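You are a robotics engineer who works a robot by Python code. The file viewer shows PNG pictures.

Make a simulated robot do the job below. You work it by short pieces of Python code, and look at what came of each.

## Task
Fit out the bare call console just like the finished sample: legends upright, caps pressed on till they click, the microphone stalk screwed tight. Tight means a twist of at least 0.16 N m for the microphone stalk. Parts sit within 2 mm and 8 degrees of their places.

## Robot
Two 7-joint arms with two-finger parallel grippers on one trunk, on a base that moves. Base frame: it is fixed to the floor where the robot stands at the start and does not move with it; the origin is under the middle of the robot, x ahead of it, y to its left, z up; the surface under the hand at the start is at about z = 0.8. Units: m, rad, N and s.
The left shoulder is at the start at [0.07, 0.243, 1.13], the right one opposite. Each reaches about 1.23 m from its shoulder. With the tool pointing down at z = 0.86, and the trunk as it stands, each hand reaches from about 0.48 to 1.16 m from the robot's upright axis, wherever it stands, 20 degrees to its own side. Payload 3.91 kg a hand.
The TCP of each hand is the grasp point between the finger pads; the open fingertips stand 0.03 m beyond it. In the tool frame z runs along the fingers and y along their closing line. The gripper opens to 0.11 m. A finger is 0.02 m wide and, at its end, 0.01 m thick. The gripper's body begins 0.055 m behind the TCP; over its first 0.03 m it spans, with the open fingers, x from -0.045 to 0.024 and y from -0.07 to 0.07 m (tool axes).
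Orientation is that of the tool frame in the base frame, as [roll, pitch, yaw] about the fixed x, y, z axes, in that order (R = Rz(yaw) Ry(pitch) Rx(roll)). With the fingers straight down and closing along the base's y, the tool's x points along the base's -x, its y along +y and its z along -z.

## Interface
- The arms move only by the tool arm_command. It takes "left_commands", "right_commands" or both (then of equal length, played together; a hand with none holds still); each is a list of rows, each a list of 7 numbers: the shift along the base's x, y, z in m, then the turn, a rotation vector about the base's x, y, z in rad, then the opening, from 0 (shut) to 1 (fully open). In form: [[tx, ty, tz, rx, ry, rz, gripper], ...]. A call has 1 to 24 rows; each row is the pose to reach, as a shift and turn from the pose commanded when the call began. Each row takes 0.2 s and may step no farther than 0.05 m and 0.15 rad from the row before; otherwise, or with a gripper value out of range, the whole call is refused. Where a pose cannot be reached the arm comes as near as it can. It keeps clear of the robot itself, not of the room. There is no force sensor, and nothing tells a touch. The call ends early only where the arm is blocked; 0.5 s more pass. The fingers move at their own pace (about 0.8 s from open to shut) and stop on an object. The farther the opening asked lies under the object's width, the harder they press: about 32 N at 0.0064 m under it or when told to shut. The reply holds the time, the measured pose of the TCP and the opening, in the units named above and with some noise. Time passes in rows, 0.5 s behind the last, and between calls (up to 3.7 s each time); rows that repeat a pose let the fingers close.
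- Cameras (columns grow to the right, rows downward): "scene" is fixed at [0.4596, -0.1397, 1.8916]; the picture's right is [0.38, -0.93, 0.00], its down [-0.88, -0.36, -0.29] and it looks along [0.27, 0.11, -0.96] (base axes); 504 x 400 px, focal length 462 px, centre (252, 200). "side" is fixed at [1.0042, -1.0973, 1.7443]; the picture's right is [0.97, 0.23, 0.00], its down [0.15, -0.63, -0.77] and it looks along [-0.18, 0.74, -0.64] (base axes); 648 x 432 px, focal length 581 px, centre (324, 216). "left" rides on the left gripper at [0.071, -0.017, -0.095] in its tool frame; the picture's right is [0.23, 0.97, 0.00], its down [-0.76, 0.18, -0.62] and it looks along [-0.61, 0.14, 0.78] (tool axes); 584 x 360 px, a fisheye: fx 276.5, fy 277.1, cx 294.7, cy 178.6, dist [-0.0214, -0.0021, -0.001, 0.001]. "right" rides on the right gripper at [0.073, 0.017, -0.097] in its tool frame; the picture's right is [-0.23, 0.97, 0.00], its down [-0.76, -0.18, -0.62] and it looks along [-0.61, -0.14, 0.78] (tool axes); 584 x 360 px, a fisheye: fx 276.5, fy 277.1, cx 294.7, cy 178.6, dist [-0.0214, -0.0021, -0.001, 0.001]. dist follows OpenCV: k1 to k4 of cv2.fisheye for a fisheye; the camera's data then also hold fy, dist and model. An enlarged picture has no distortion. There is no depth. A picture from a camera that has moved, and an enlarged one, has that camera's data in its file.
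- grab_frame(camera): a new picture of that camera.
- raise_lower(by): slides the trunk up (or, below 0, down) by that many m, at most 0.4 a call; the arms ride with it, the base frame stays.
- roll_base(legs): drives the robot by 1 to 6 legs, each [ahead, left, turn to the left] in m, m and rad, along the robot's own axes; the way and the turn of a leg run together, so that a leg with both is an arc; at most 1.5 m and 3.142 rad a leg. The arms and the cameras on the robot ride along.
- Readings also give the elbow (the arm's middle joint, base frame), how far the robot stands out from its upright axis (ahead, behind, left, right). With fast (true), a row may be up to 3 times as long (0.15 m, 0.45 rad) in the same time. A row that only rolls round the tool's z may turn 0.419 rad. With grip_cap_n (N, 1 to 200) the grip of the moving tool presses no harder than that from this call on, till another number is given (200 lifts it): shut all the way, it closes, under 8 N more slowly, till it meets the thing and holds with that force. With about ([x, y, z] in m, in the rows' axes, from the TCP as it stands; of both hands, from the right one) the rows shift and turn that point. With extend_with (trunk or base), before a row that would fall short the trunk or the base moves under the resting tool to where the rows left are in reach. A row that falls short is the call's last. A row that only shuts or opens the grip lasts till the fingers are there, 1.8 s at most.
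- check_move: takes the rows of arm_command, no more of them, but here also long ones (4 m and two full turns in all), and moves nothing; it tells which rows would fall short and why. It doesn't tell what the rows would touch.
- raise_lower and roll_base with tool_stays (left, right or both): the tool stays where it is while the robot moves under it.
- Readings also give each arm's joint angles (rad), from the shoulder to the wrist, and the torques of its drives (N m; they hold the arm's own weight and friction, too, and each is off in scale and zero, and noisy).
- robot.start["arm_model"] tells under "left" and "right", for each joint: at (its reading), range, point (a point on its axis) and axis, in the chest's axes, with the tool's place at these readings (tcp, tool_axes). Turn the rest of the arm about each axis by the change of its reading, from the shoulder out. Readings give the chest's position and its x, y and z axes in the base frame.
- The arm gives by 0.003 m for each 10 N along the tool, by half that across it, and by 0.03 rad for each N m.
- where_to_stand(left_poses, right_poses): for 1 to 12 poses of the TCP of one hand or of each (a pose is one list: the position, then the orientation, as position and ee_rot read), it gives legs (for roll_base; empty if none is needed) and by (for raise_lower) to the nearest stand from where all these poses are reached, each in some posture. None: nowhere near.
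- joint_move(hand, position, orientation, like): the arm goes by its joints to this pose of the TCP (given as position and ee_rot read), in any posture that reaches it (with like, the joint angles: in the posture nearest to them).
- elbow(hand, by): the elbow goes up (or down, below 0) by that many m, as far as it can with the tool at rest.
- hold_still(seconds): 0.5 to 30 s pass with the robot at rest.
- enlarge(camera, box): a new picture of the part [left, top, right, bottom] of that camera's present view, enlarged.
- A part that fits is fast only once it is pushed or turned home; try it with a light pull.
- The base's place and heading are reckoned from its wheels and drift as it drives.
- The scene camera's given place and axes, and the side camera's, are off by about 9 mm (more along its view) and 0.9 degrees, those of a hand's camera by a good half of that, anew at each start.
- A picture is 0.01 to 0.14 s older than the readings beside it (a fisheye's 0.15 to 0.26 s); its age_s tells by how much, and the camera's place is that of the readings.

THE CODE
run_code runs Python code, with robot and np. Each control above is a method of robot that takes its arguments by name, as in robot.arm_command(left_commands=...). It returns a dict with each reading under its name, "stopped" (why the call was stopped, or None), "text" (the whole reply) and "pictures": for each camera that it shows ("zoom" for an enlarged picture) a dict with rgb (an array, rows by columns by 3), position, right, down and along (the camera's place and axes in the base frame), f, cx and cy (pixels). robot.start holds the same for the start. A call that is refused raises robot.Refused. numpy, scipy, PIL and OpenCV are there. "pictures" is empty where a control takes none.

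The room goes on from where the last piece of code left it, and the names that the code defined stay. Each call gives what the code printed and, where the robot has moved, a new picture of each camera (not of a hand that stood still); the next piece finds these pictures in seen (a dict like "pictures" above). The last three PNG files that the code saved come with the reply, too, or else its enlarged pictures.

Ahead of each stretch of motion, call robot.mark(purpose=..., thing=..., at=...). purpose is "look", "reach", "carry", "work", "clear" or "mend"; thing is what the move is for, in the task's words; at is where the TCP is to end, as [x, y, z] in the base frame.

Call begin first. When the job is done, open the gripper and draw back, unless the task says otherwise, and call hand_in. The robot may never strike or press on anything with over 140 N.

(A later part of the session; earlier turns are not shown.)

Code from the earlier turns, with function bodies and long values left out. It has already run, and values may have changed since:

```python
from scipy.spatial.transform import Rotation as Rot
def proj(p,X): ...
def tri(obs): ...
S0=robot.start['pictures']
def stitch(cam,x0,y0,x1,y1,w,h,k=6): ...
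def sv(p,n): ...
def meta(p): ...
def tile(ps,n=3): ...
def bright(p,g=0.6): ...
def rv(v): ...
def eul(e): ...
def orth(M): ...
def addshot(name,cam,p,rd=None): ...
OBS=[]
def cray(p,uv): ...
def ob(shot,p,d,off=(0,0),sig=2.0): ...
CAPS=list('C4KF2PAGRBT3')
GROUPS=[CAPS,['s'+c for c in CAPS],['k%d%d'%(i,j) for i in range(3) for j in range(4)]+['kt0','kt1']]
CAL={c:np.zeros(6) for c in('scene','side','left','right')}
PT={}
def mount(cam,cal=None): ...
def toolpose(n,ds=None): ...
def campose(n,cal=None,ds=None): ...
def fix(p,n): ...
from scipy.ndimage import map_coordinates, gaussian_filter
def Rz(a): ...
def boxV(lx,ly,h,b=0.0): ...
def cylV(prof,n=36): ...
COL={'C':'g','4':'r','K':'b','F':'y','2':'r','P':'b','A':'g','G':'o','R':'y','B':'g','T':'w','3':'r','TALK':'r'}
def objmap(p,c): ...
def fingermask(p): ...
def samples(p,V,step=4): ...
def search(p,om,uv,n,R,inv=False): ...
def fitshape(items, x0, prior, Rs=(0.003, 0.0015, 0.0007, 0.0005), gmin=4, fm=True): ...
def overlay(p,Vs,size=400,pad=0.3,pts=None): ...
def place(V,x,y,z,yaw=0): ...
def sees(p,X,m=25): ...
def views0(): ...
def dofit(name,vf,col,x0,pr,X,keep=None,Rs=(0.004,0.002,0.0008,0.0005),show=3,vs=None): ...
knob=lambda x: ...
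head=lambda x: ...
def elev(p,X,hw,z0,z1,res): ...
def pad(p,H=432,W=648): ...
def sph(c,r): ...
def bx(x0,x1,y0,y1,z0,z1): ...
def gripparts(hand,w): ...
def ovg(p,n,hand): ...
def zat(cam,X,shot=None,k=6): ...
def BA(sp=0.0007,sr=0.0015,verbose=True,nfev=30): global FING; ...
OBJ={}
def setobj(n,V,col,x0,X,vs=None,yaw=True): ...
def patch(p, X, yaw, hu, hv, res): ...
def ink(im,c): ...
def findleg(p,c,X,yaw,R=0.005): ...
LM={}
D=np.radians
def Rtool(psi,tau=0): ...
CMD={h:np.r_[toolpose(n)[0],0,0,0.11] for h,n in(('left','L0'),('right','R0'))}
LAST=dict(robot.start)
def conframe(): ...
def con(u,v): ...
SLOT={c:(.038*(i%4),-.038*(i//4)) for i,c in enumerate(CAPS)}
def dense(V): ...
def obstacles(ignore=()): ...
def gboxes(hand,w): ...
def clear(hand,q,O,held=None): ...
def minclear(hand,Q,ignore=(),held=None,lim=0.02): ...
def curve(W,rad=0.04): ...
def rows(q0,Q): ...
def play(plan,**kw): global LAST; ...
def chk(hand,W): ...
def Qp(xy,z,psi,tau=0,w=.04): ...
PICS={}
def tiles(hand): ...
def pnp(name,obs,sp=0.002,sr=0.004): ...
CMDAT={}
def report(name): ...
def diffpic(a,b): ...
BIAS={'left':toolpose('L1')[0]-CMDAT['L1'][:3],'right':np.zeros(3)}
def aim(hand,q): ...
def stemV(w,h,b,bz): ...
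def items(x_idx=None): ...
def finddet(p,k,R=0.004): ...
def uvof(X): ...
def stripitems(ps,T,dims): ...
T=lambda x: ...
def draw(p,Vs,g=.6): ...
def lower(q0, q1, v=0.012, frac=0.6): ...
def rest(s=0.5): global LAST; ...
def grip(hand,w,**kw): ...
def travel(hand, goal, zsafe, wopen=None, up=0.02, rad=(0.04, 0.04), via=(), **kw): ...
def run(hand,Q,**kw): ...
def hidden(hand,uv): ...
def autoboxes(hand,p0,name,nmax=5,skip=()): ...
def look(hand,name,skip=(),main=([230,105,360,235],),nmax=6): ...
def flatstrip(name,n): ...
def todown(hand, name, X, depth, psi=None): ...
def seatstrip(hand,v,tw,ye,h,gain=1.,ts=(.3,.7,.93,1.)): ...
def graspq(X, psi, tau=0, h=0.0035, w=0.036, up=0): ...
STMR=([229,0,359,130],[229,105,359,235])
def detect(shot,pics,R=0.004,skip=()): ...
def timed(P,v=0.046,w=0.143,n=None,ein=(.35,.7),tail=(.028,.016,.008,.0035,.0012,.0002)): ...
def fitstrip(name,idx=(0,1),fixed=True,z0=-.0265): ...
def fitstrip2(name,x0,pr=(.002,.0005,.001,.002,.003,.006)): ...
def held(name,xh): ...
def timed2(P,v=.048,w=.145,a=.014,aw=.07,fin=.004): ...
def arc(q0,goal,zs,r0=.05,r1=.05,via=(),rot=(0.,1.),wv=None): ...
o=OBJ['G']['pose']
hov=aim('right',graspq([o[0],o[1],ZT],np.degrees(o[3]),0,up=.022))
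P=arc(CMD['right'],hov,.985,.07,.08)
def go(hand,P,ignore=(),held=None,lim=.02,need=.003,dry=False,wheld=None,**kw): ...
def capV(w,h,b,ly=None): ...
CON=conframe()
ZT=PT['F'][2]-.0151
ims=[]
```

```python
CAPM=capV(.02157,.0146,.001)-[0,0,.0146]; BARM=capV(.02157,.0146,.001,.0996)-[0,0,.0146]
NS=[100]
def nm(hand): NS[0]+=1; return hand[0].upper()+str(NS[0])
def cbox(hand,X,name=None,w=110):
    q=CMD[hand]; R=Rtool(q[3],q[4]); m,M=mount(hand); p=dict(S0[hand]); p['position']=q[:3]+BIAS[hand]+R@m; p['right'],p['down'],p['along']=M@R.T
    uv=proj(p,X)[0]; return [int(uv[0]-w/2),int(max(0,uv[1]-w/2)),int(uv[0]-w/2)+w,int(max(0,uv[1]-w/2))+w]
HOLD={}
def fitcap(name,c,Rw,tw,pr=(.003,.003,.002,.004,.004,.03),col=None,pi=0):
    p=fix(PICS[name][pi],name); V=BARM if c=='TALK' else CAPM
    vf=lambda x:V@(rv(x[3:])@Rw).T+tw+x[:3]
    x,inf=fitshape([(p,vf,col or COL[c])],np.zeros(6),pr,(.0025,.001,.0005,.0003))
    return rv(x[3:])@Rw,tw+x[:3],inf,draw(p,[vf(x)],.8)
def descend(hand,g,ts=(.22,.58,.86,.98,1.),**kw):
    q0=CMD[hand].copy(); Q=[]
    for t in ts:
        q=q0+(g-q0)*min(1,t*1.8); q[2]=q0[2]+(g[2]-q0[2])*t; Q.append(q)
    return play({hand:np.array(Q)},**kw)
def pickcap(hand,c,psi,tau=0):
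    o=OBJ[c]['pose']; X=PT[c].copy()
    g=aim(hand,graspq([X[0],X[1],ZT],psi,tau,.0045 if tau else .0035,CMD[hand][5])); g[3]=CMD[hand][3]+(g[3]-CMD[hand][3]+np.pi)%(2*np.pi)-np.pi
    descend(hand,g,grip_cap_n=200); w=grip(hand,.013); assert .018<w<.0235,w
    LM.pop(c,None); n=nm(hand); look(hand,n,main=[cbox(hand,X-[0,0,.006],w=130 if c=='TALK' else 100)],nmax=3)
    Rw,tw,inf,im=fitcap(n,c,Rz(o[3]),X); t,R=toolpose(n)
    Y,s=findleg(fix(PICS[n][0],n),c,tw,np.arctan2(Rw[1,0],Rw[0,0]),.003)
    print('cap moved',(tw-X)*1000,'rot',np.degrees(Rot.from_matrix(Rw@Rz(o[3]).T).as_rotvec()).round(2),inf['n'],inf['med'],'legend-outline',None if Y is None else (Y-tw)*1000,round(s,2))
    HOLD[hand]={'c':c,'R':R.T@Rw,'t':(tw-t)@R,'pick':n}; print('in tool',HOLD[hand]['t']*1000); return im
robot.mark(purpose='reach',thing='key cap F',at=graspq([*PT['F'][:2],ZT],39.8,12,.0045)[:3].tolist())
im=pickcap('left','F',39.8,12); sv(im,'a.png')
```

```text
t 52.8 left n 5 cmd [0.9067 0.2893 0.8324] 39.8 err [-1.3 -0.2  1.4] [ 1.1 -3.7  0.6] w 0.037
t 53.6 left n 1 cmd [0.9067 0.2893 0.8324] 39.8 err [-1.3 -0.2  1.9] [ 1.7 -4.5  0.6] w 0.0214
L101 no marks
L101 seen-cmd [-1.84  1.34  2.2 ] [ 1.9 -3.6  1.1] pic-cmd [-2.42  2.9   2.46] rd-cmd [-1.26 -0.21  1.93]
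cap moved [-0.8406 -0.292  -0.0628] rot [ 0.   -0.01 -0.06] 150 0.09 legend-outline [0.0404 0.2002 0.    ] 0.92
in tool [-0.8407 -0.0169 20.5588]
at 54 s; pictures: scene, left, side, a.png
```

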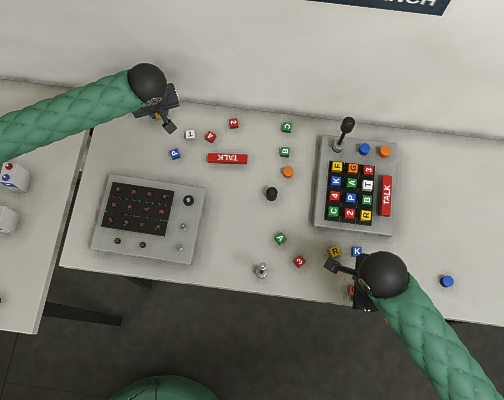

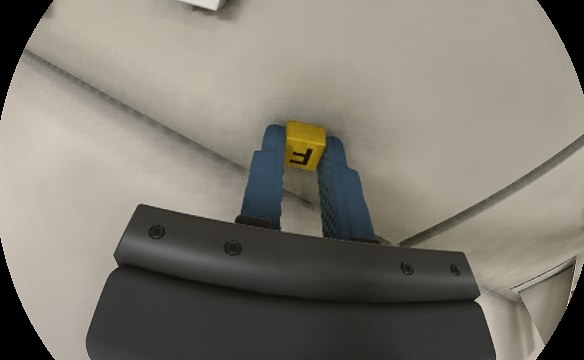

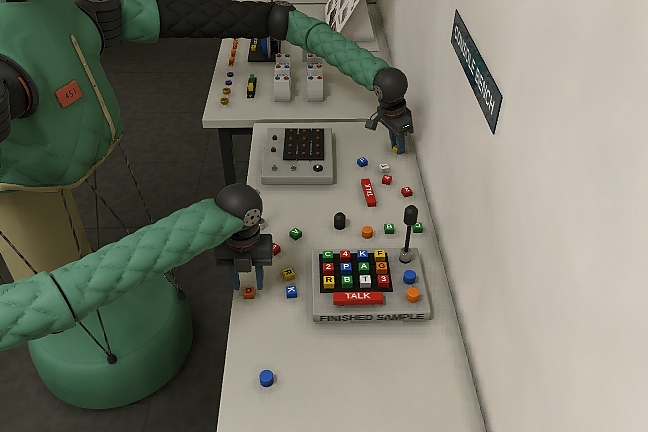

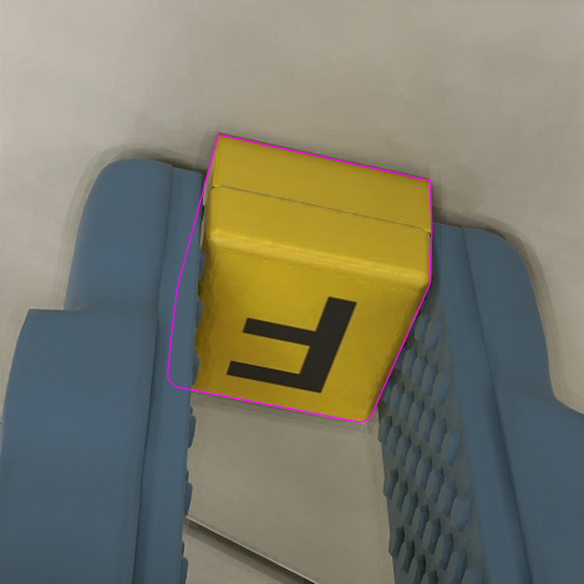

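```python
ZSEAT=lambda:PT['sF'][2]   # top of a seated cap, as on the sample
def holdq(hand,X,psi0):
    H=HOLD[hand]; q=CMD[hand].copy(); q[3]=D(psi0)
    Rc=Rtool(q[3],q[4])@H['R']; q[3]+=(CON[2]-np.arctan2(Rc[1,0],Rc[0,0])+np.pi)%(2*np.pi)-np.pi
    assert abs(q[3]-D(psi0))<D(8),np.degrees(q[3])
    q[:3]=np.array(X)-Rtool(q[3],q[4])@H['t']; return aim(hand,q)
def heldbox(hand):
    H=HOLD[hand]; V=(BARM if H['c']=='TALK' else CAPM)@H['R'].T+H['t']; return tuple(np.c_[V.min(0),V.max(0)].ravel())
def carry(hand,psi,zs=.895,via=(),r0=.04,r1=.035,gap=.004,**kw):
    c=HOLD[hand]['c']; X=np.r_[con(*SLOT[c]),PT['k00'][2]+gap+.015]; hov=holdq(hand,X,psi)
    robot.mark(purpose='carry',thing=thing(c),at=(hov[:3]-[0,0,gap+.005]).tolist())
    go(hand,arc(CMD[hand],hov,zs,r0,r1,via),ignore=(c,),held=heldbox(hand),wheld=.0215,need=.0015,**kw)
def thing(c): return {'TALK':'TALK bar','ko':'orange knob','kb':'blue knob','stalk':'microphone stalk','head':'microphone head'}.get(c,'key cap '+c)
def where(hand,show=True,nmax=5):
    H=HOLD[hand]; c=H['c']; q=CMD[hand]; X=q[:3]+BIAS[hand]+Rtool(q[3],q[4])@H['t']; n=nm(hand)
    i=CAPS.index(c) if c in CAPS else None
    look(hand,n,main=[cbox(hand,X-[0,0,.006],w=130 if c=='TALK' else 100)],nmax=nmax,skip=('k%d%d'%(i//4,i%4),) if i is not None else('kt0','kt1'))
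    t,R=toolpose(n); Rw=R@H['R']; tw=t+R@H['t']
    R2,t2,inf,im=fitcap(n,c,Rw,tw,(.001,.001,.0007,.004,.004,.006),col='l' if c=='T' else None)
    bot=tw-Rw[:,2]*.015; e=con(*SLOT[c])-bot[:2]; ye=(np.arctan2(Rw[1,0],Rw[0,0])-CON[2]+np.pi)%(2*np.pi)-np.pi
    print(c,'off uv',np.round((uvof(bot)-SLOT[c])*1000,2),'above seat',round((tw[2]-ZSEAT())*1000,2),'yaw',round(np.degrees(ye),2),'tilt',np.round(Rw[:2,2]*1000,1),'slip(tool)',np.round((t2-tw)@R*1000,2),inf['med'])
    return {'n':n,'e':e,'h':tw[2]-ZSEAT(),'h2':t2[2]-ZSEAT(),'ye':ye,'im':im,'tw':tw,'t2':t2,'R2':R2,'slip':(t2-tw)@R}
carry('left',13.2); rest(.5); m=where('left'); sv(m['im'],'a.png')
```

```text
rows 11 {} {'wall': (17.3, 'box', 0), 'posts': (1.4, 'held', 49), 'st1': (7.0, 'held', 49), 'st3': (12.0, 'held', 49), 'console': (12.5, 'held', 49)}
Traceback (most recent call last):
  File "code51", line 24, in <module>
    carry('left',13.2); rest(.5); m=where('left'); sv(m['im'],'a.png')
    ~~~~~^^^^^^^^^^^^^
  File "code51", line 13, in carry
    go(hand,arc(CMD[hand],hov,zs,r0,r1,via),ignore=(c,),held=heldbox(hand),wheld=.0215,need=.0015,**kw)
    ~~^^^^^^^^^^^^^^^^^^^^^^^^^^^^^^^^^^^^^^^^^^^^^^^^^^^^^^^^^^^^^^^^^^^^^^^^^^^^^^^^^^^^^^^^^^^^^^^^^
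  File "code48", line 12, in go
    assert all(d[0]>need*1000 or (k in m0 and d[0]>m0[k][0]-.7) for k,d in mc.items()),'too close'
           ~~~^^^^^^^^^^^^^^^^^^^^^^^^^^^^^^^^^^^^^^^^^^^^^^^^^^^^^^^^^^^^^^^^^^^^^^^^
AssertionError: too close
at 54 s; pictures: none, as the robot has not moved
```

```python
def carry(hand,psi,zs=.895,via=(),r0=.04,r1=.035,gap=.004,**kw):
    c=HOLD[hand]['c']; X=np.r_[con(*SLOT[c]),PT['k00'][2]+gap+.015]; hov=holdq(hand,X,psi)
    robot.mark(purpose='carry',thing=thing(c),at=(hov[:3]-[0,0,gap+.005]).tolist())
    go(hand,arc(CMD[hand],hov,zs,r0,r1,via),ignore=(c,),held=heldbox(hand),wheld=.0215,need=.001,**kw)
carry('left',13.2); rest(.5); m=where('left'); sv(m['im'],'a.png')
```

```text
rows 11 {} {'wall': (17.3, 'box', 0), 'posts': (1.4, 'held', 49), 'st1': (7.0, 'held', 49), 'st3': (12.0, 'held', 49), 'console': (12.5, 'held', 49)}
t 56.1 left n 11 cmd [0.6981 0.1722 0.8798] 13.3 err [-0.9  1.2  1. ] [ 1.2  5.9 -1.4] w 0.0214
t 56.6 chest [0.0105, 0.0, 1.1291] [0.0088, -0.0009, 1.0]
L102 marks k00 k01 k02 k10 k11 k12 k13 k20 k21 k22 | bad [] rms 0.36
L102 seen-cmd [-0.82  1.16  1.56] [ 2.4  2.3 -1.4] pic-cmd [-0.57  2.59  1.11] rd-cmd [-0.87  1.25  1.55]
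F off uv [ 0.37 -0.04] above seat 9.72 yaw -0.08 tilt [ 6.1 -2.3] slip(tool) [ 0.47 -0.12 -0.65] 0.19
at 57 s; pictures: scene, left, side, a.png
```

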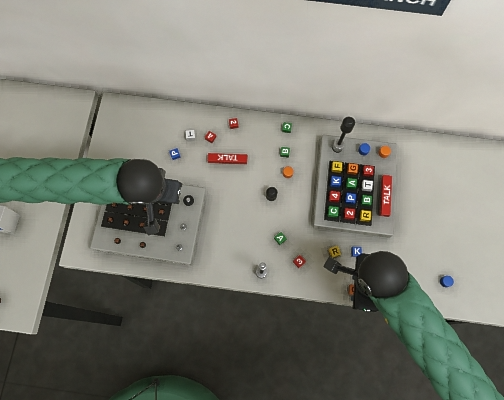

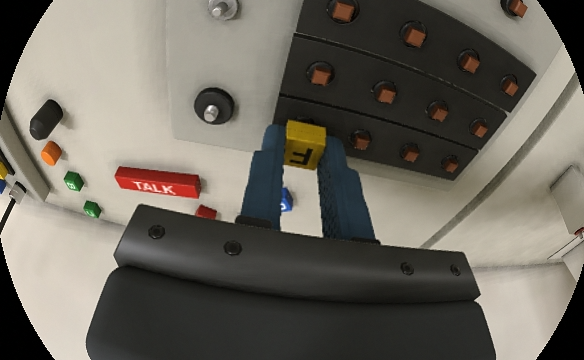

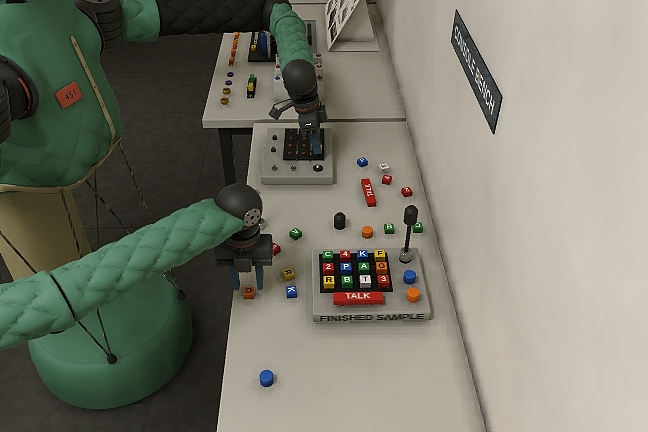

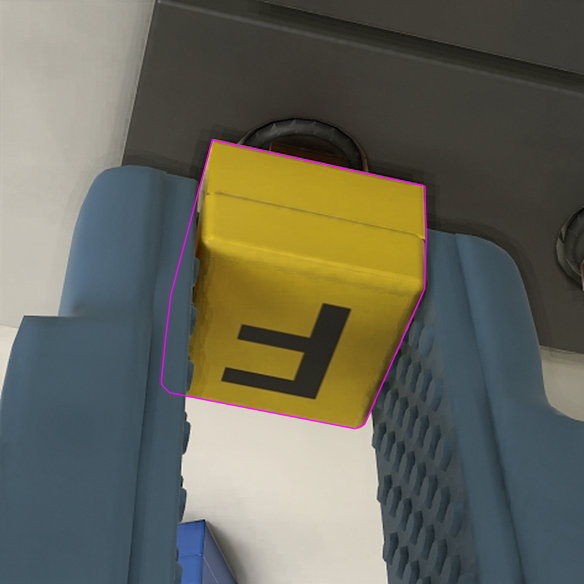

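```python
def armfk(hand,rd):
    A=robot.start['arm_model'][hand]; qj=np.array(rd[hand+'_joint angles']); Rm=np.eye(3); tm=np.zeros(3); pts=[];axs=[]
    for i in range(7):
        p=Rm@np.array(A['point'][i])+tm; a=Rm@np.array(A['axis'][i]); pts.append(p);axs.append(a); Ri=rv(a/np.linalg.norm(a)*(qj[i]-A['at'][i])); Rm=Ri@Rm; tm=Ri@(tm-p)+p
    return np.array(pts),np.array(axs),Rm@np.array(A['tcp'])+tm
def force(hand,rd,ref):
    P,A,X=armfk(hand,rd); J=np.cross(A,X-P); dt=np.array(rd[hand+'_joint torques'])-np.array(ref[hand+'_joint torques'])
    w=1/np.array([1.5,1,.8,.8,.25,.25,1]); return np.round(-np.linalg.lstsq(J*w[:,None],dt*w,rcond=None)[0],1)
REF=dict(LAST); q0=CMD['left'].copy(); seat=q0.copy(); seat[:2]+=m['e']*.8; seat[2]-=m['h']
robot.mark(purpose='work',thing='key cap F',at=seat[:3].tolist())
descend('left',seat-[0,0,.001,0,0,0],ts=(.15,.45,.75,1.)); rest(.5); print('F',force('left',LAST,REF)); m=where('left'); sv(m['im'],'a.png')
```

```text
t 57.6 left n 4 cmd [0.698  0.1724 0.869 ] 13.3 err [-0.7  1.2  4.5] [ 1.7  3.9 -0.4] w 0.0214
t 58.1 chest [0.0102, 0.0, 1.1291] [0.0085, -0.001, 1.0]
F [0.7 0.4 2.4]
L103 marks k00 k01 k02 k10 k11 k12 k13 k20 k21 k22 | bad [] rms 0.29
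L103 seen-cmd [-0.88  0.85  3.32] [ 1.8  0.9 -1.2] pic-cmd [-0.79  1.72  4.11] rd-cmd [-0.74  1.15  4.47]
F off uv [ 0.38 -0.09] above seat 0.77 yaw -0.07 tilt [ 4.7 -1.7] slip(tool) [ 0.52 -0.15 -0.72] 0.24
at 58 s; pictures: scene, left, side, a.png
```

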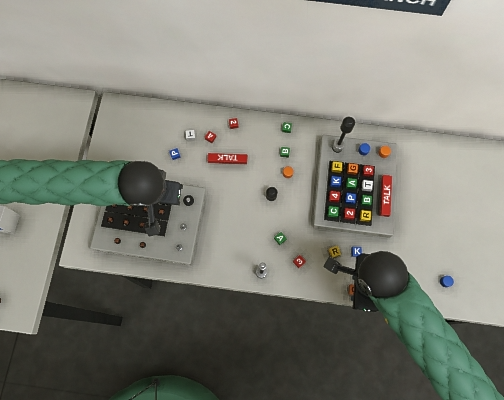

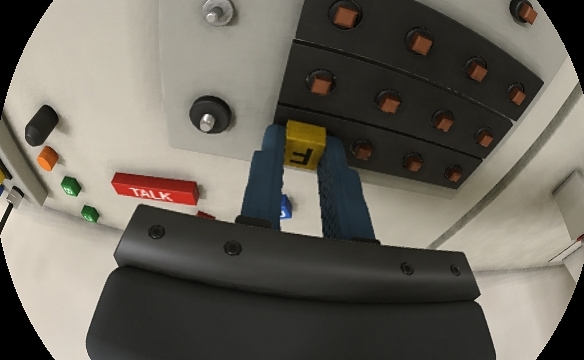

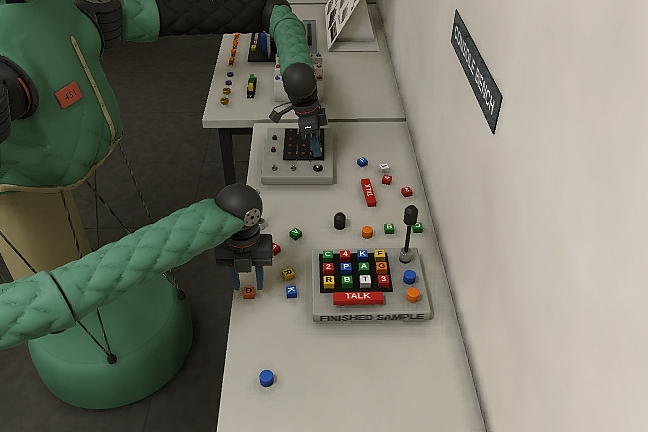

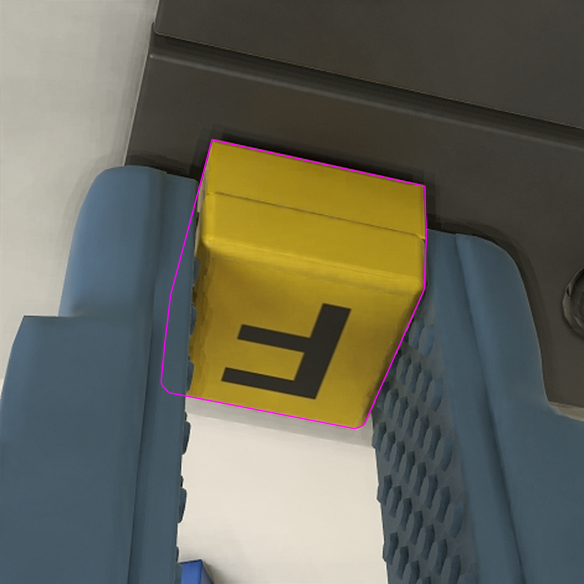

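```python
descend('left',seat-[0,0,.005,0,0,0],ts=(.5,1.)); rest(.5); print('F',force('left',LAST,REF),LAST['left_joint torques'],REF['left_joint torques']); m=where('left'); sv(m['im'],'a.png')
```

```text
t 58.9 left n 2 cmd [0.698  0.1724 0.865 ] 13.3 err [-0.7  1.   6. ] [ 3.3 -2.9  1.6] w 0.0214
t 59.4 chest [0.009, -0.0004, 1.129] [0.0078, -0.0009, 1.0]
F [ 2.4  1.4 10.8] [35.44, 3.97, 11.67, 4.73, 0.95, 0.11, -0.34] [42.78, 2.98, 17.77, 3.27, 0.09, -0.24, -0.25]
L104 marks k00 k01 k02 k10 k11 k12 k13 k20 k21 k22 | bad [] rms 0.25
L104 seen-cmd [-1.11  1.23  6.1 ] [ 2.5 -3.3  0.6] pic-cmd [-1.53  2.04  6.24] rd-cmd [-0.74  0.95  5.97]
F off uv [-0.03 -0.08] above seat -0.44 yaw 0.04 tilt [ 0.5 -2.4] slip(tool) [ 0.4  -0.09 -0.55] 0.24
at 59 s; pictures: scene, side, a.png
```

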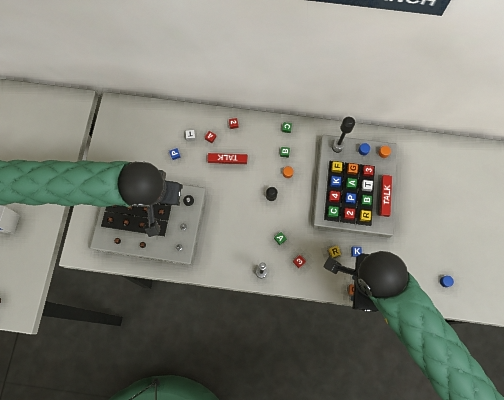

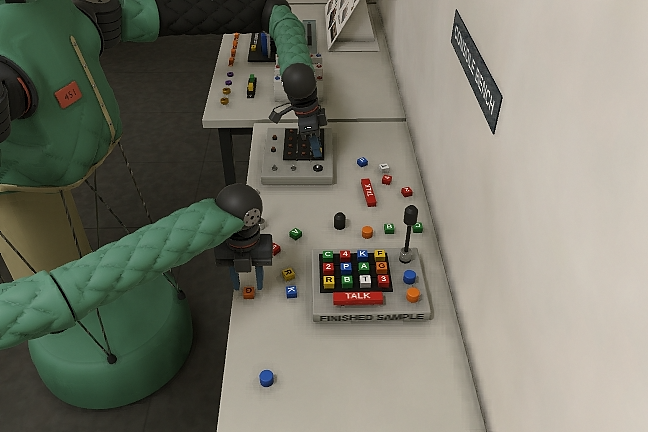

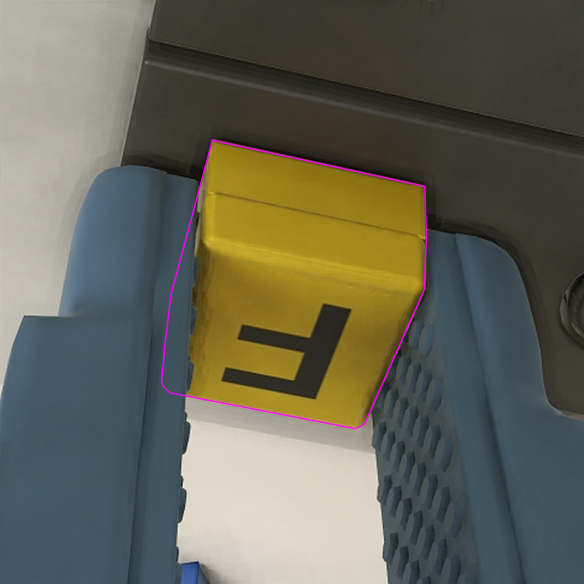

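```python
descend('left',seat-[0,0,.0085,0,0,0],ts=(.5,1.)); rest(.5); print('F',force('left',LAST,REF)); m=where('left')
descend('left',seat+[0,0,.0015,0,0,0],ts=(.4,.8,1.)); rest(.5); print('F',force('left',LAST,REF)); m=where('left'); sv(m['im'],'a.png')
```

```text
t 60.1 left n 2 cmd [0.698  0.1724 0.8615] 13.3 err [-0.7  0.9  9.4] [ 5.4 -3.4  3. ] w 0.0214
t 60.6 chest [0.0079, -0.0017, 1.1291] [0.007, -0.0011, 1.0]
F [ 0.9  2.6 21.7]
L105 marks k00 k01 k02 k10 k11 k12 k13 k20 k21 k22 | bad [] rms 0.24
L105 seen-cmd [-1.16  1.22  9.55] [ 2.5 -4.2  1.2] pic-cmd [-1.59  2.08  9.69] rd-cmd [-0.74  0.95  9.37]
F off uv [-0.03 -0.1 ] above seat -0.48 yaw 0.07 tilt [-0.3 -2.4] slip(tool) [ 0.4  -0.09 -0.61] 0.27
t 61.4 left n 3 cmd [0.698  0.1724 0.8715] 13.3 err [-0.5  1.  -0.6] [2.6 4.2 2.8] w 0.0214
t 61.9 chest [0.0099, -0.0015, 1.1296] [0.0087, -0.0009, 1.0]
F [-0.3 -1.1 -3.4]
L106 marks k00 k01 k02 k10 k11 k12 k13 k20 k21 k22 | bad [] rms 0.32
L106 seen-cmd [-0.89  1.3  -0.51] [0.9 3.3 0.3] pic-cmd [-1.26  2.01 -0.4 ] rd-cmd [-0.54  0.95 -0.63]
F off uv [-0.04 -0.09] above seat -0.58 yaw 0.02 tilt [ 7.1 -0.7] slip(tool) [ 0.42 -0.11 -0.71] 0.25
at 62 s; pictures: scene, side, a.png
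```

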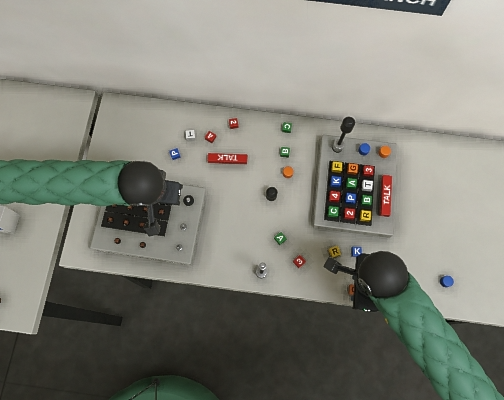

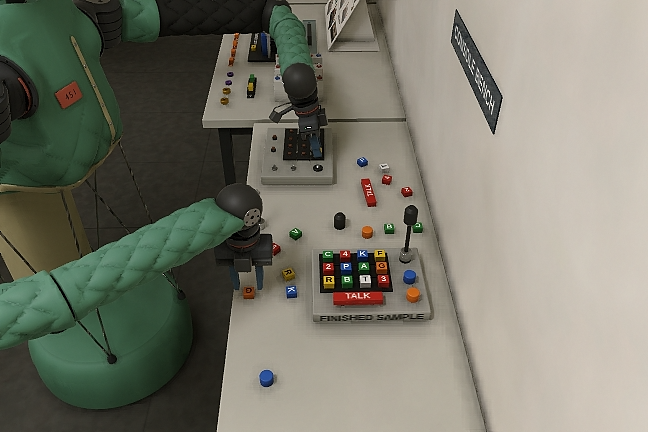

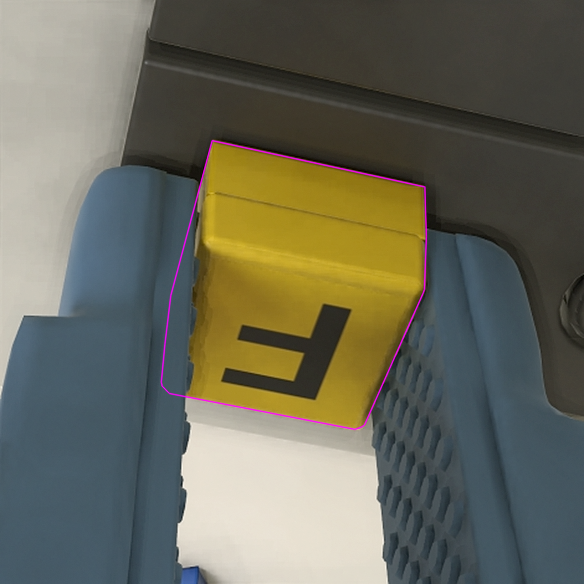

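```python
DONE=[]
def release(hand,w=.0275):
    c=HOLD[hand]['c']; robot.mark(purpose='clear',thing=thing(c),at=(CMD[hand][:3]+[0,0,.03]).tolist())
    ww=grip(hand,w); assert ww>w-.002,ww
    if c in COL:
        k=c+'@'; PT[k]=np.r_[con(*SLOT[c]),ZSEAT()]; LM[k]=('leg',c,CON[2]); GROUPS[1].append(k); OBJ[c]['pose']=np.r_[PT[k][:2],ZSEAT()-.015,CON[2]]
        for s in (['kt0','kt1'] if c=='TALK' else ['k%d%d'%divmod(CAPS.index(c),4)]): LM.pop(s,None)
    DONE.append(c); HOLD.pop(hand)
def leave(hand,hov,zs,via=(),r0=.03,r1=.04,zclear=.888,**kw):
    # straight up out of the keys, then across; the fingers open only once they are above the keys
    q0=CMD[hand].copy(); q1=q0.copy(); q1[2]=max(q0[2],zclear-.004)
    P=np.vstack([np.linspace(q0,q1,12)[:-1],arc(q1,hov,zs,r0,r1,via)]); return go(hand,P,**kw)
def reachcap(hand,c,psi,tau=0,zs=.905,via=(),**kw):
    X=PT[c]; hov=aim(hand,graspq([X[0],X[1],ZT],psi,tau,.0045 if tau else .0035,up=.021))
    robot.mark(purpose='reach',thing=thing(c),at=(hov[:3]-[0,0,.021]).tolist())
    leave(hand,hov,zs,via,**kw); return seecap(hand,c)
def seecap(hand,c):
    X=PT[c]; n=nm(hand); look(hand,n,main=[cbox(hand,X-[0,0,.006],w=130)],nmax=3,skip=(c,))
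    p=fix(PICS[n][0],n); Y,s=findleg(p,c,X,OBJ[c]['pose'][3],.008)
    print(c,'seen',None if Y is None else np.round((Y-X)*1000,1),round(s,2)); ok=s>.85 and np.linalg.norm(Y-X)<.004
    if not ok: sv(p,'a.png')
    assert ok,'cap not where it was'
release('left')
reachcap('left','2',32.1,12)
im=pickcap('left','2',32.1,12)
carry('left',103.2,zs=.905); rest(.5); m=where('left'); sv(tile([im,m['im']],2),'a.png')
```

```text
t 62.5 left n 1 cmd [0.698  0.1724 0.8715] 13.3 err [0.5 2.1 1. ] [2.6 4.2 2.8] w 0.0273
rows 12 {} {'F': (2.6, 'tip', 0), 'st1': (6.1, 'tip', 0), 'st3': (12.8, 'tip', 0), 'console': (12.0, 'tip', 0), 'posts': (9.3, 'tip', 0), '2': (11.1, 'tip', 52)}
t 65.5 left n 12 cmd [0.9528 0.0997 0.8534] 32.1 err [-1.3  0.7  1.6] [-1.3  3.2 -0.5] w 0.0364
L107 marks C 4 P B T TALK | bad [] rms 0.21
L107 seen-cmd [-1.31  1.    2.57] [-1.5  3.  -0.5] pic-cmd [-1.61  1.53  1.43] rd-cmd [-1.31  0.71  1.63]
2 seen [-0.  -0.1  0. ] 0.99
t 66.7 left n 5 cmd [0.9528 0.0997 0.8324] 32.1 err [-0.   0.6  0.3] [-3.4  4.3 -0.8] w 0.0364
t 68.0 left n 1 cmd [0.9528 0.0997 0.8324] 32.1 err [-0.2  0.1 -0.2] [2.2 3.1 0.1] w 0.0209
L108 marks C 4 P B T | bad [] rms 0.19
L108 seen-cmd [-1.43  1.1   0.32] [ 1.2  1.9 -0.6] pic-cmd [-1.77  2.82  0.4 ] rd-cmd [-0.21  0.11 -0.17]
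cap moved [-0.864  -0.6095  0.0794] rot [ 0.03 -0.01  0.23] 133 0.09 legend-outline [ 0.1132 -0.1416  0.    ] 0.98
in tool [-0.9704  0.1085 18.479 ]
rows 15 {} {'posts': (1.5, 'held', 49), 'st1': (11.4, 'held', 49), 'st3': (6.6, 'held', 49), 'st2': (11.9, 'held', 49), 'console': (12.6, 'held', 49)}
t 72.0 left n 15 cmd [0.6412 0.271  0.8777] 103.0 err [-0.3  2.2  0.6] [-2.4  4.1  1.5] w 0.0209
t 72.5 chest [0.0091, -0.001, 1.1298] [0.0085, -0.0004, 1.0]
L109 marks k00 k01 k11 k20 k21 k22 k23 kt0 kt1 | bad [] rms 0.43
L109 seen-cmd [-0.3   0.66  0.41] [-2.2  2.1  2.1] pic-cmd [-0.92  0.86  0.31] rd-cmd [-0.25  2.25  0.61]
2 off uv [1.11 0.4 ] above seat 8.57 yaw 0.12 tilt [0.8 0.5] slip(tool) [ 0.28 -0.16 -0.16] 0.17
at 73 s; pictures: scene, left, side, a.png
```

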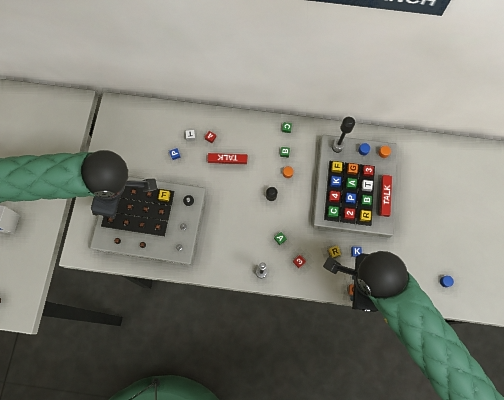

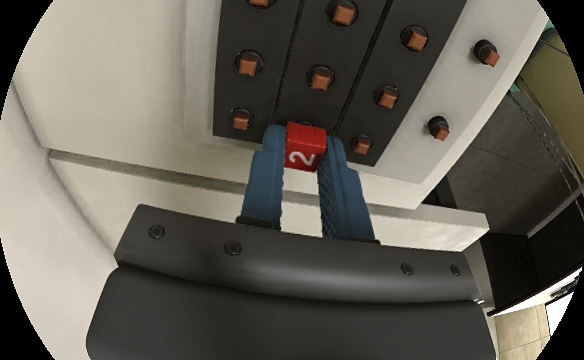

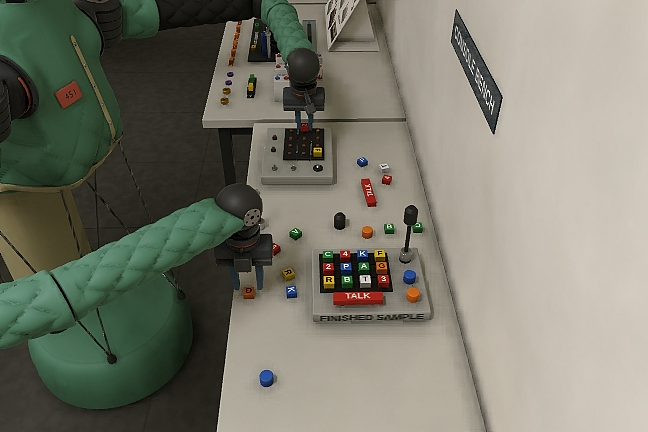

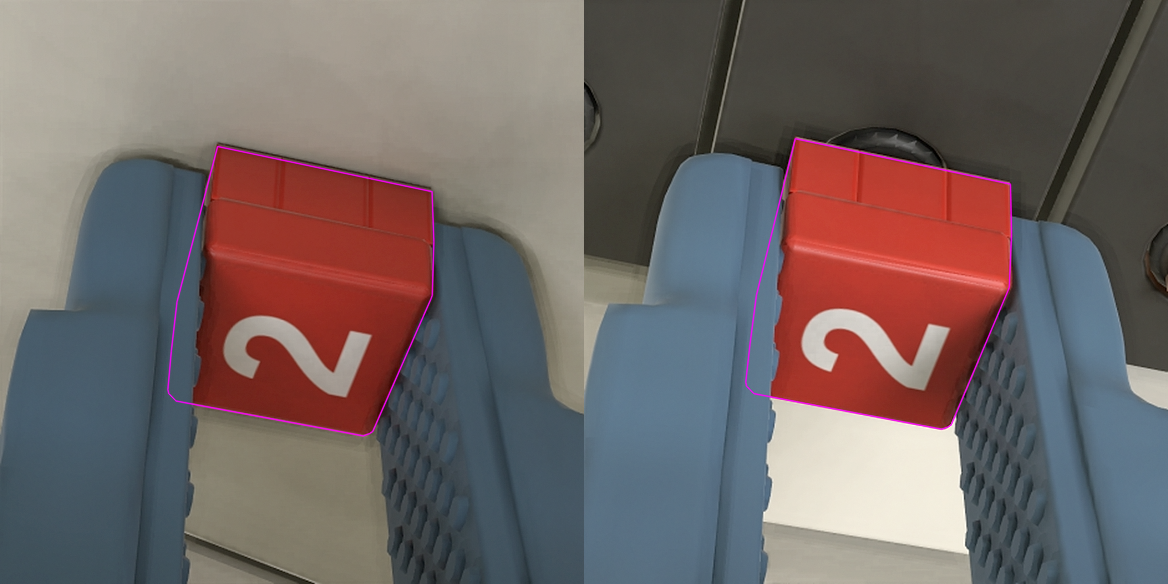

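```python
def insert(hand,m,over=.007,pull=.0012):
    c=HOLD[hand]['c']; ref=dict(LAST); assert np.linalg.norm(m['slip'])<.0016 and np.linalg.norm(m['e'])<.004
    seat=CMD[hand].copy(); seat[:2]+=m['e']; seat[2]-=m['h']
    if abs(m['ye'])>D(.6): seat[3]-=m['ye']
    robot.mark(purpose='work',thing=thing(c),at=seat[:3].tolist())
    descend(hand,seat+[0,0,.0003,0,0,0],ts=(.1,.3,.6,.85,1.)); m1=where(hand,nmax=3)
    if m1['h']>.003: return m1,False
    seat[:2]+=m1['e']*0
    descend(hand,seat-[0,0,over,0,0,0],ts=(.45,.85,1.)); f1=force(hand,LAST,ref); m2=where(hand,nmax=3); print('press',f1)
    if m2['h']>.0005: return m2,False
    descend(hand,seat+[0,0,pull+.0004,0,0,0],ts=(.45,.85,1.)); rest(.5); f2=force(hand,LAST,ref); m3=where(hand,nmax=3); print('pull',f2)
    t,R=toolpose(m3['n']); print('rise under pull',round((m3['h']-m2['h'])*1000,2))
    return m3,(m3['h']-m2['h'])<.0004
m,ok=insert('left',m); print(ok); sv(m['im'],'a.png')
```

```text
t 73.8 left n 5 cmd [0.6405 0.2719 0.8694] 103.0 err [-0.4  1.3  0.7] [-3.9  1.7  1.1] w 0.0209
L110 marks k00 k01 k11 k20 k21 | bad [] rms 0.48
L110 seen-cmd [-1.07  1.03  2.06] [-2.8 -0.2  1.6] pic-cmd [-3.26  1.87  0.68] rd-cmd [-0.42  1.26  0.68]
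2 off uv [-0.49 -0.59] above seat 1.94 yaw 0.09 tilt [-1.5  1.1] slip(tool) [ 0.29 -0.11 -0.21] 0.15
t 74.6 left n 3 cmd [0.6405 0.2719 0.8621] 103.0 err [-1.6  0.2  7.2] [0.2 1.6 2.9] w 0.0209
L111 marks k00 k01 k11 k20 k21 | bad [] rms 0.39
L111 seen-cmd [-0.49  0.71  6.8 ] [0.5 0.5 1.8] pic-cmd [-2.01  1.38  7.33] rd-cmd [-1.62  0.16  7.18]
2 off uv [-0.17 -0.1 ] above seat -0.6 yaw 0.1 tilt [-0.7 -2.2] slip(tool) [ 0.16 -0.06 -0.04] 0.12
press [ 1.4  1.6 16. ]
t 75.4 left n 3 cmd [0.6405 0.2719 0.8707] 103.0 err [-1.5  0.2 -1.3] [-2.2  3.1  3.3] w 0.0209
t 75.9 chest [0.0109, -0.001, 1.1297] [0.009, -0.0004, 1.0]
L112 marks k00 k01 k11 k20 k21 | bad [] rms 0.42
L112 seen-cmd [-0.44  0.8  -1.78] [-1.9  1.8  1.7] pic-cmd [-1.97  1.5  -1.24] rd-cmd [-1.52  0.16 -1.32]
2 off uv [-0.17 -0.09] above seat -0.59 yaw 0.1 tilt [0.5 0.3] slip(tool) [ 0.15 -0.1   0.01] 0.11
pull [ 4.4 -2.  -4.9]
rise under pull 0.01
True
at 76 s; pictures: scene, left, side, a.png
```

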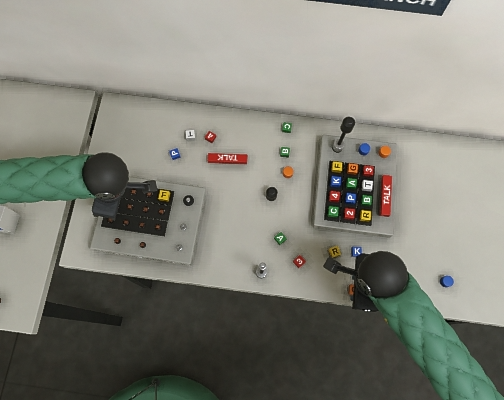

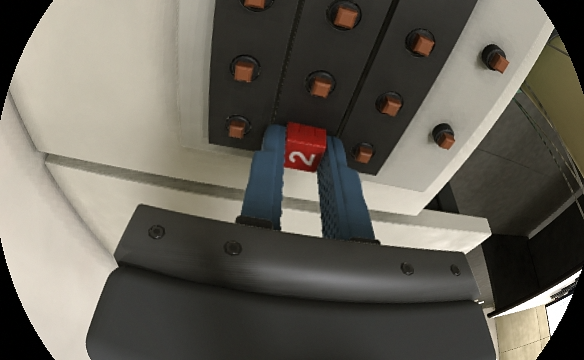

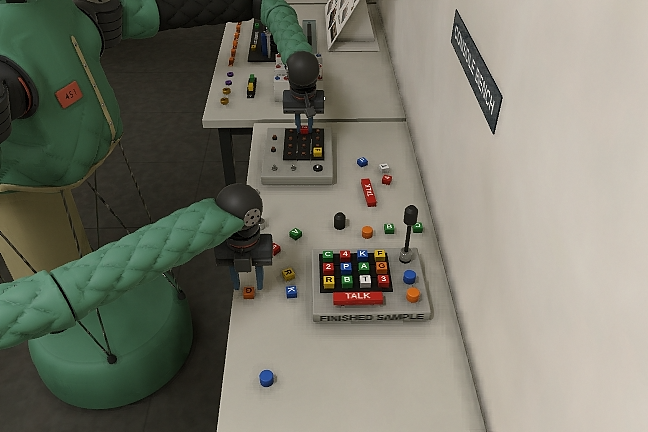

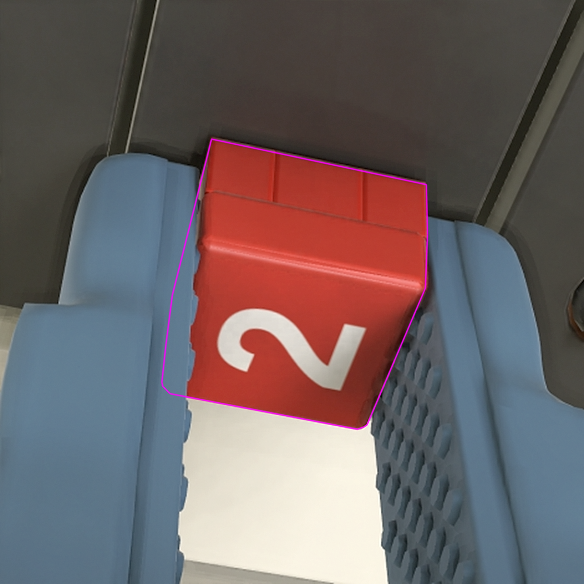

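```python
GROUPS[1][:]=[k for k in GROUPS[1] if '@' not in k]; GROUPS.append(['F@']); ZS=[PT['sF'][2]-.00055]; PT['F@'][2]=ZS[0]
ZSEAT=lambda:ZS[0]
def release(hand,w=.0275):
    c=HOLD[hand]['c']; robot.mark(purpose='clear',thing=thing(c),at=(CMD[hand][:3]+[0,0,.03]).tolist())
    ww=grip(hand,w); assert ww>w-.002,ww
    if c in COL:
        k=c+'@'; PT[k]=np.r_[con(*SLOT[c]),ZSEAT()]; LM[k]=('leg',c,CON[2]); GROUPS[3].append(k); OBJ[c]['pose']=np.r_[PT[k][:2],ZSEAT()-.015,CON[2]]
        for s in (['kt0','kt1'] if c=='TALK' else ['k%d%d'%divmod(CAPS.index(c),4)]): LM.pop(s,None)
    DONE.append(c); HOLD.pop(hand)
def insert(hand,m,over=.0068,pull=.0008):
    c=HOLD[hand]['c']; ref=dict(LAST); assert np.linalg.norm(m['slip'])<.0016 and np.linalg.norm(m['e'])<.004
    seat=CMD[hand].copy(); seat[:2]+=m['e']*.8; seat[2]-=m['h']
    if abs(m['ye'])>D(.6): seat[3]-=m['ye']
    robot.mark(purpose='work',thing=thing(c),at=seat[:3].tolist())
    descend(hand,seat+[0,0,.0003,0,0,0],ts=(.1,.3,.6,.85,1.)); m1=where(hand,nmax=3)
    if m1['h']>.0038: return m1,False
    descend(hand,seat-[0,0,over,0,0,0],ts=(.45,.85,1.)); f1=force(hand,LAST,ref); m2=where(hand,nmax=3); print('press',f1)
    if m2['h']>.0008: return m2,False
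    t,R=toolpose(m2['n']); up=seat.copy(); up[2]=t[2]-min(BIAS[hand][2],(toolpose(m['n'])[0]-CMDAT[m['n']][:3])[2]+.0005)+pull+.0008
    descend(hand,up,ts=(.45,.85,1.)); rest(.5); f2=force(hand,LAST,ref); m3=where(hand,nmax=3); print('pull',f2,'rise under pull',round((m3['h']-m2['h'])*1000,2))
    return m3,(m3['h']-m2['h'])<.0004
def fixedcheck(keys):
    X=np.mean([PT[k] for k in keys],0); n0=len(OBS)
    for cam in('scene','side'):
        p=zat(cam,X); new=detect(cam,[p],R=.0015,skip=[k for k in LM if k not in keys]); have={o[:2] for o in OBS}; OBS.extend([o for o in new if o[:2] not in have]); print(cam,[o[1] for o in new])
release('left')
reachcap('left','4',81.8)
fixedcheck(['F@','2@']); res=BA(verbose=False); CON=conframe(); ZT=PT['F'][2]-.0151; ZC=ZT+.03; print(CON,ZT,PT['sF'][2],PT['F@'],PT['2@'],uvof(PT['F@']),uvof(PT['2@']),CAL['left']*1000)
```

```text
t 76.9 left n 1 cmd [0.6405 0.2719 0.8707] 103.0 err [-2.1  1.5  0.6] [-2.2  3.1  3.3] w 0.0277
rows 13 {} {'2': (2.6, 'tip', 0), 'st1': (5.4, 'tip', 0), 'st2': (5.3, 'tip', 0), 'st3': (4.9, 'tip', 0), 'console': (10.9, 'tip', 0), 'posts': (8.7, 'tip', 0), '4': (11.7, 'tip', 52)}
t 80.5 left n 13 cmd [0.8993 0.1424 0.8529] 81.8 err [-0.5  0.8  0.4] [ 3.3  2.1 -4.1] w 0.0362
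L113 marks T k13 k23 kt1 F@ | bad [] rms 0.85
L113 seen-cmd [-0.9   0.02 -0.41] [ 3.3  1.4 -2.5] pic-cmd [-1.71  2.54  0.96] rd-cmd [-0.48  0.79  0.39]
4 seen [-0.   0.1  0. ] 0.99
scene ['F@', '2@']
side ['F@', '2@']
[0.6757 0.2861 0.231 ] 0.7997205483190479 0.8517150410878465 [0.7017 0.1752 0.8516] [0.6387 0.2773 0.8516] [ 0.1138 -0.0001] [ 0.0001 -0.0381] [ 10.0873  -5.7293 -10.5265   3.0045   1.7886   4.4822]
at 81 s; pictures: scene, left, side, 401_zoom.png, 402_zoom.png, 403_zoom.png
```

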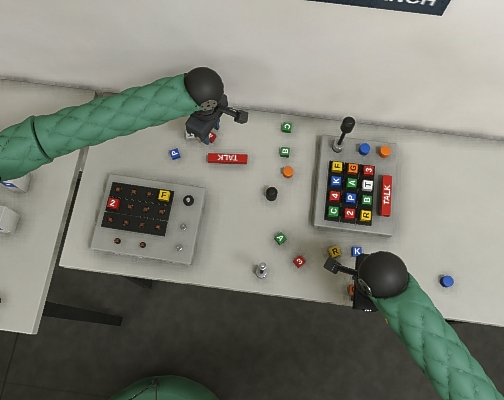

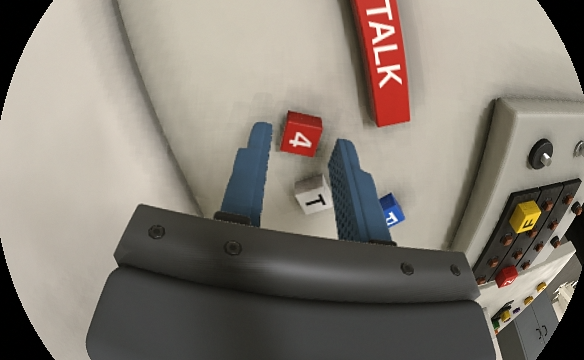

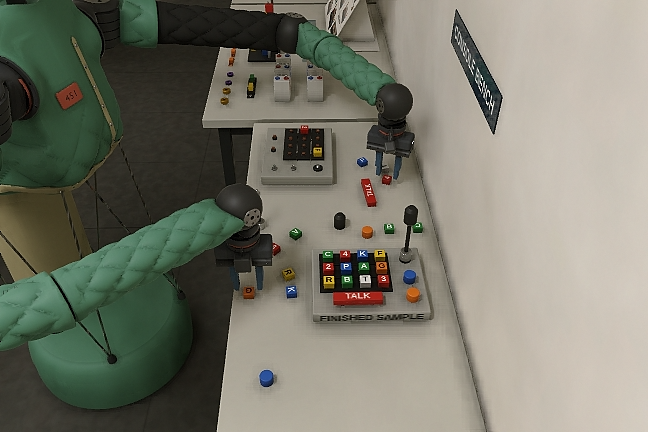

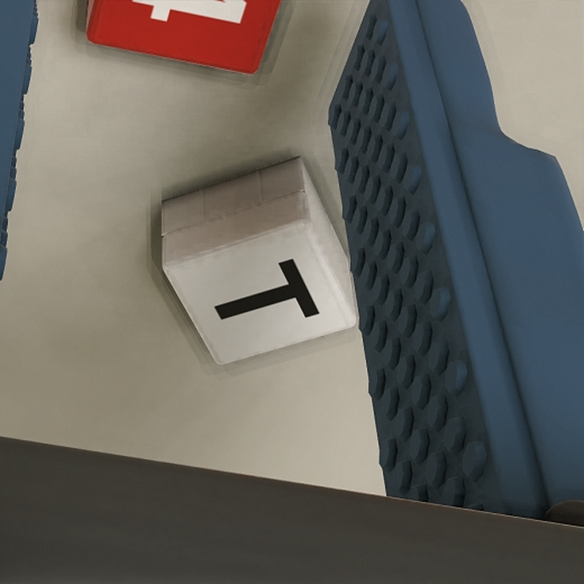

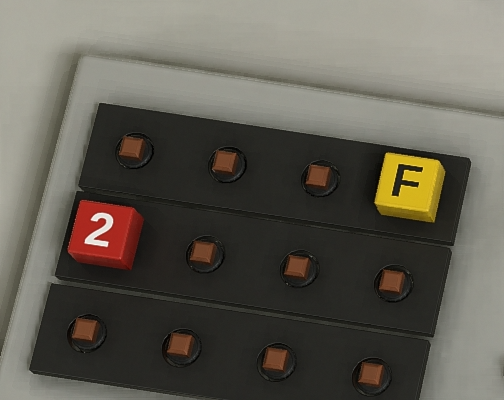

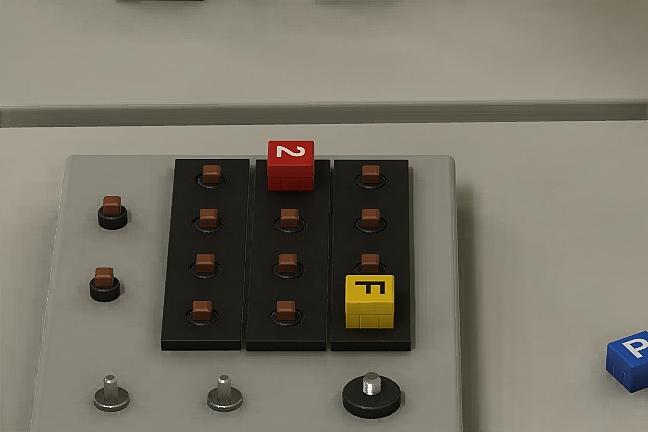

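```python
ZS[0]=PT['F@'][2]-.0004
def release(hand,w=.0275):
    c=HOLD[hand]['c']; robot.mark(purpose='clear',thing=thing(c),at=(CMD[hand][:3]+[0,0,.03]).tolist())
    ww=grip(hand,w); assert ww>w-.002,ww
    if c in COL:
        k=c+'@'; PT[k]=np.r_[con(*SLOT[c]),PT['F@'][2]]; LM[k]=('leg',c,CON[2]); GROUPS[3].append(k); OBJ[c]['pose']=np.r_[PT[k][:2],PT[k][2]-.015,CON[2]]
        for s in (['kt0','kt1'] if c=='TALK' else ['k%d%d'%divmod(CAPS.index(c),4)]): LM.pop(s,None)
    DONE.append(c); HOLD.pop(hand)
im=pickcap('left','4',81.8)
carry('left',-76.8,zs=.905); rest(.5); m=where('left'); im2=m['im']
m,ok=insert('left',m); print(ok); sv(tile([im,im2,m['im']],3),'a.png')
```

```text
t 81.9 left n 5 cmd [0.8991 0.1426 0.832 ] 81.8 err [-0.9  2.   1.3] [ 3.3  2.1 -4.1] w 0.0362
t 82.7 left n 1 cmd [0.8991 0.1426 0.832 ] 81.8 err [-1.2  1.7  1.8] [ 5.6  3.8 -4.1] w 0.0214
L114 marks k02 k12 k13 k22 k23 kt1 F@ | bad [] rms 0.35
L114 seen-cmd [-1.09  1.34  1.4 ] [ 4.9  4.3 -3.4] pic-cmd [-1.59  0.22  1.11] rd-cmd [-1.24  1.7   1.78]
cap moved [-0.1881 -0.5464 -0.0981] rot [ 0.    1.   -0.73] 145 0.11 legend-outline [-0.1001 -0.008   0.    ] 0.99
in tool [ 0.3797 -0.0417 18.7147]
rows 20 {'fast': True} {'posts': (4.2, 'held', 49), '2': (18.6, 'tip', 47), 'st1': (11.2, 'held', 49), 'st3': (14.1, 'held', 49), 'console': (16.7, 'held', 49)}
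t 87.6 left n 20 cmd [0.6856 0.2471 0.8787] -76.3 err [ 0.   0.9 -0. ] [-1.3  1.3 -0.3] w 0.0214
t 88.1 chest [0.01, -0.0002, 1.1296] [0.0086, -0.0004, 1.0]
L115 marks k00 k02 k11 k12 k20 k21 k22 kt0 2@ | bad [] rms 0.37
L115 seen-cmd [-0.97  1.47  0.47] [-1.8  2.   0.8] pic-cmd [-0.43  1.31  0.7 ] rd-cmd [ 0.03  0.88 -0.05]
4 off uv [0.08 0.11] above seat 9.29 yaw 0.05 tilt [-8.4 -7.5] slip(tool) [ 0.4  -0.23 -0.6 ] 0.16
t 89.3 left n 5 cmd [0.6855 0.2472 0.8698] -76.3 err [-1.9  1.4  1.5] [ 1.1 -0.3 -0.3] w 0.0213
L116 marks k11 k12 k20 k21 k22 kt0 2@ | bad [] rms 0.39
L116 seen-cmd [-1.33  1.39  2.52] [0.6 0.8 1. ] pic-cmd [-0.81  1.04 -0.12] rd-cmd [-1.88  1.44  1.55]
4 off uv [-0.06 -0.29] above seat 2.35 yaw 0.06 tilt [-9.7 -9.9] slip(tool) [ 0.4  -0.23 -0.59] 0.13
t 90.0 left n 3 cmd [0.6855 0.2472 0.8627] -76.3 err [-0.8  1.1  7.6] [ 1.1 -0.3  1.7] w 0.0213
L117 marks k02 k11 k12 k20 k21 k22 kt0 kt1 | bad [] rms 0.17
L117 seen-cmd [-0.95  1.58  7.61] [0.1 0.3 0.9] pic-cmd [-0.15  1.31  6.76] rd-cmd [-0.78  1.14  7.65]
4 off uv [-0.14  0.14] above seat 0.34 yaw 0.05 tilt [-10.1  -9.4] slip(tool) [ 0.23 -0.16 -0.37] 0.17
press [-4.8  4.4 13.7]
t 90.8 left n 3 cmd [0.6855 0.2472 0.8709] -76.3 err [-0.7  1.1 -0.6] [-0.8  7.6 -1.3] w 0.0213
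t 91.3 chest [0.011, -0.0005, 1.1294] [0.0092, 0.0001, 1.0]
L118 marks k02 k11 k12 k20 k21 k22 k23 kt0 kt1 | bad [] rms 0.26
L118 seen-cmd [-0.88  1.8  -0.64] [-6.9  5.  -0.8] pic-cmd [ 0.33  1.64 -1.82] rd-cmd [-0.68  1.24 -0.59]
4 off uv [-0.14  0.05] above seat 0.32 yaw -0.04 tilt [-5.5 -2.4] slip(tool) [ 0.23 -0.18 -0.38] 0.13
pull [ -1.5   1.4 -11.4] rise under pull -0.02
True
at 91 s; pictures: scene, left, side, a.png
```

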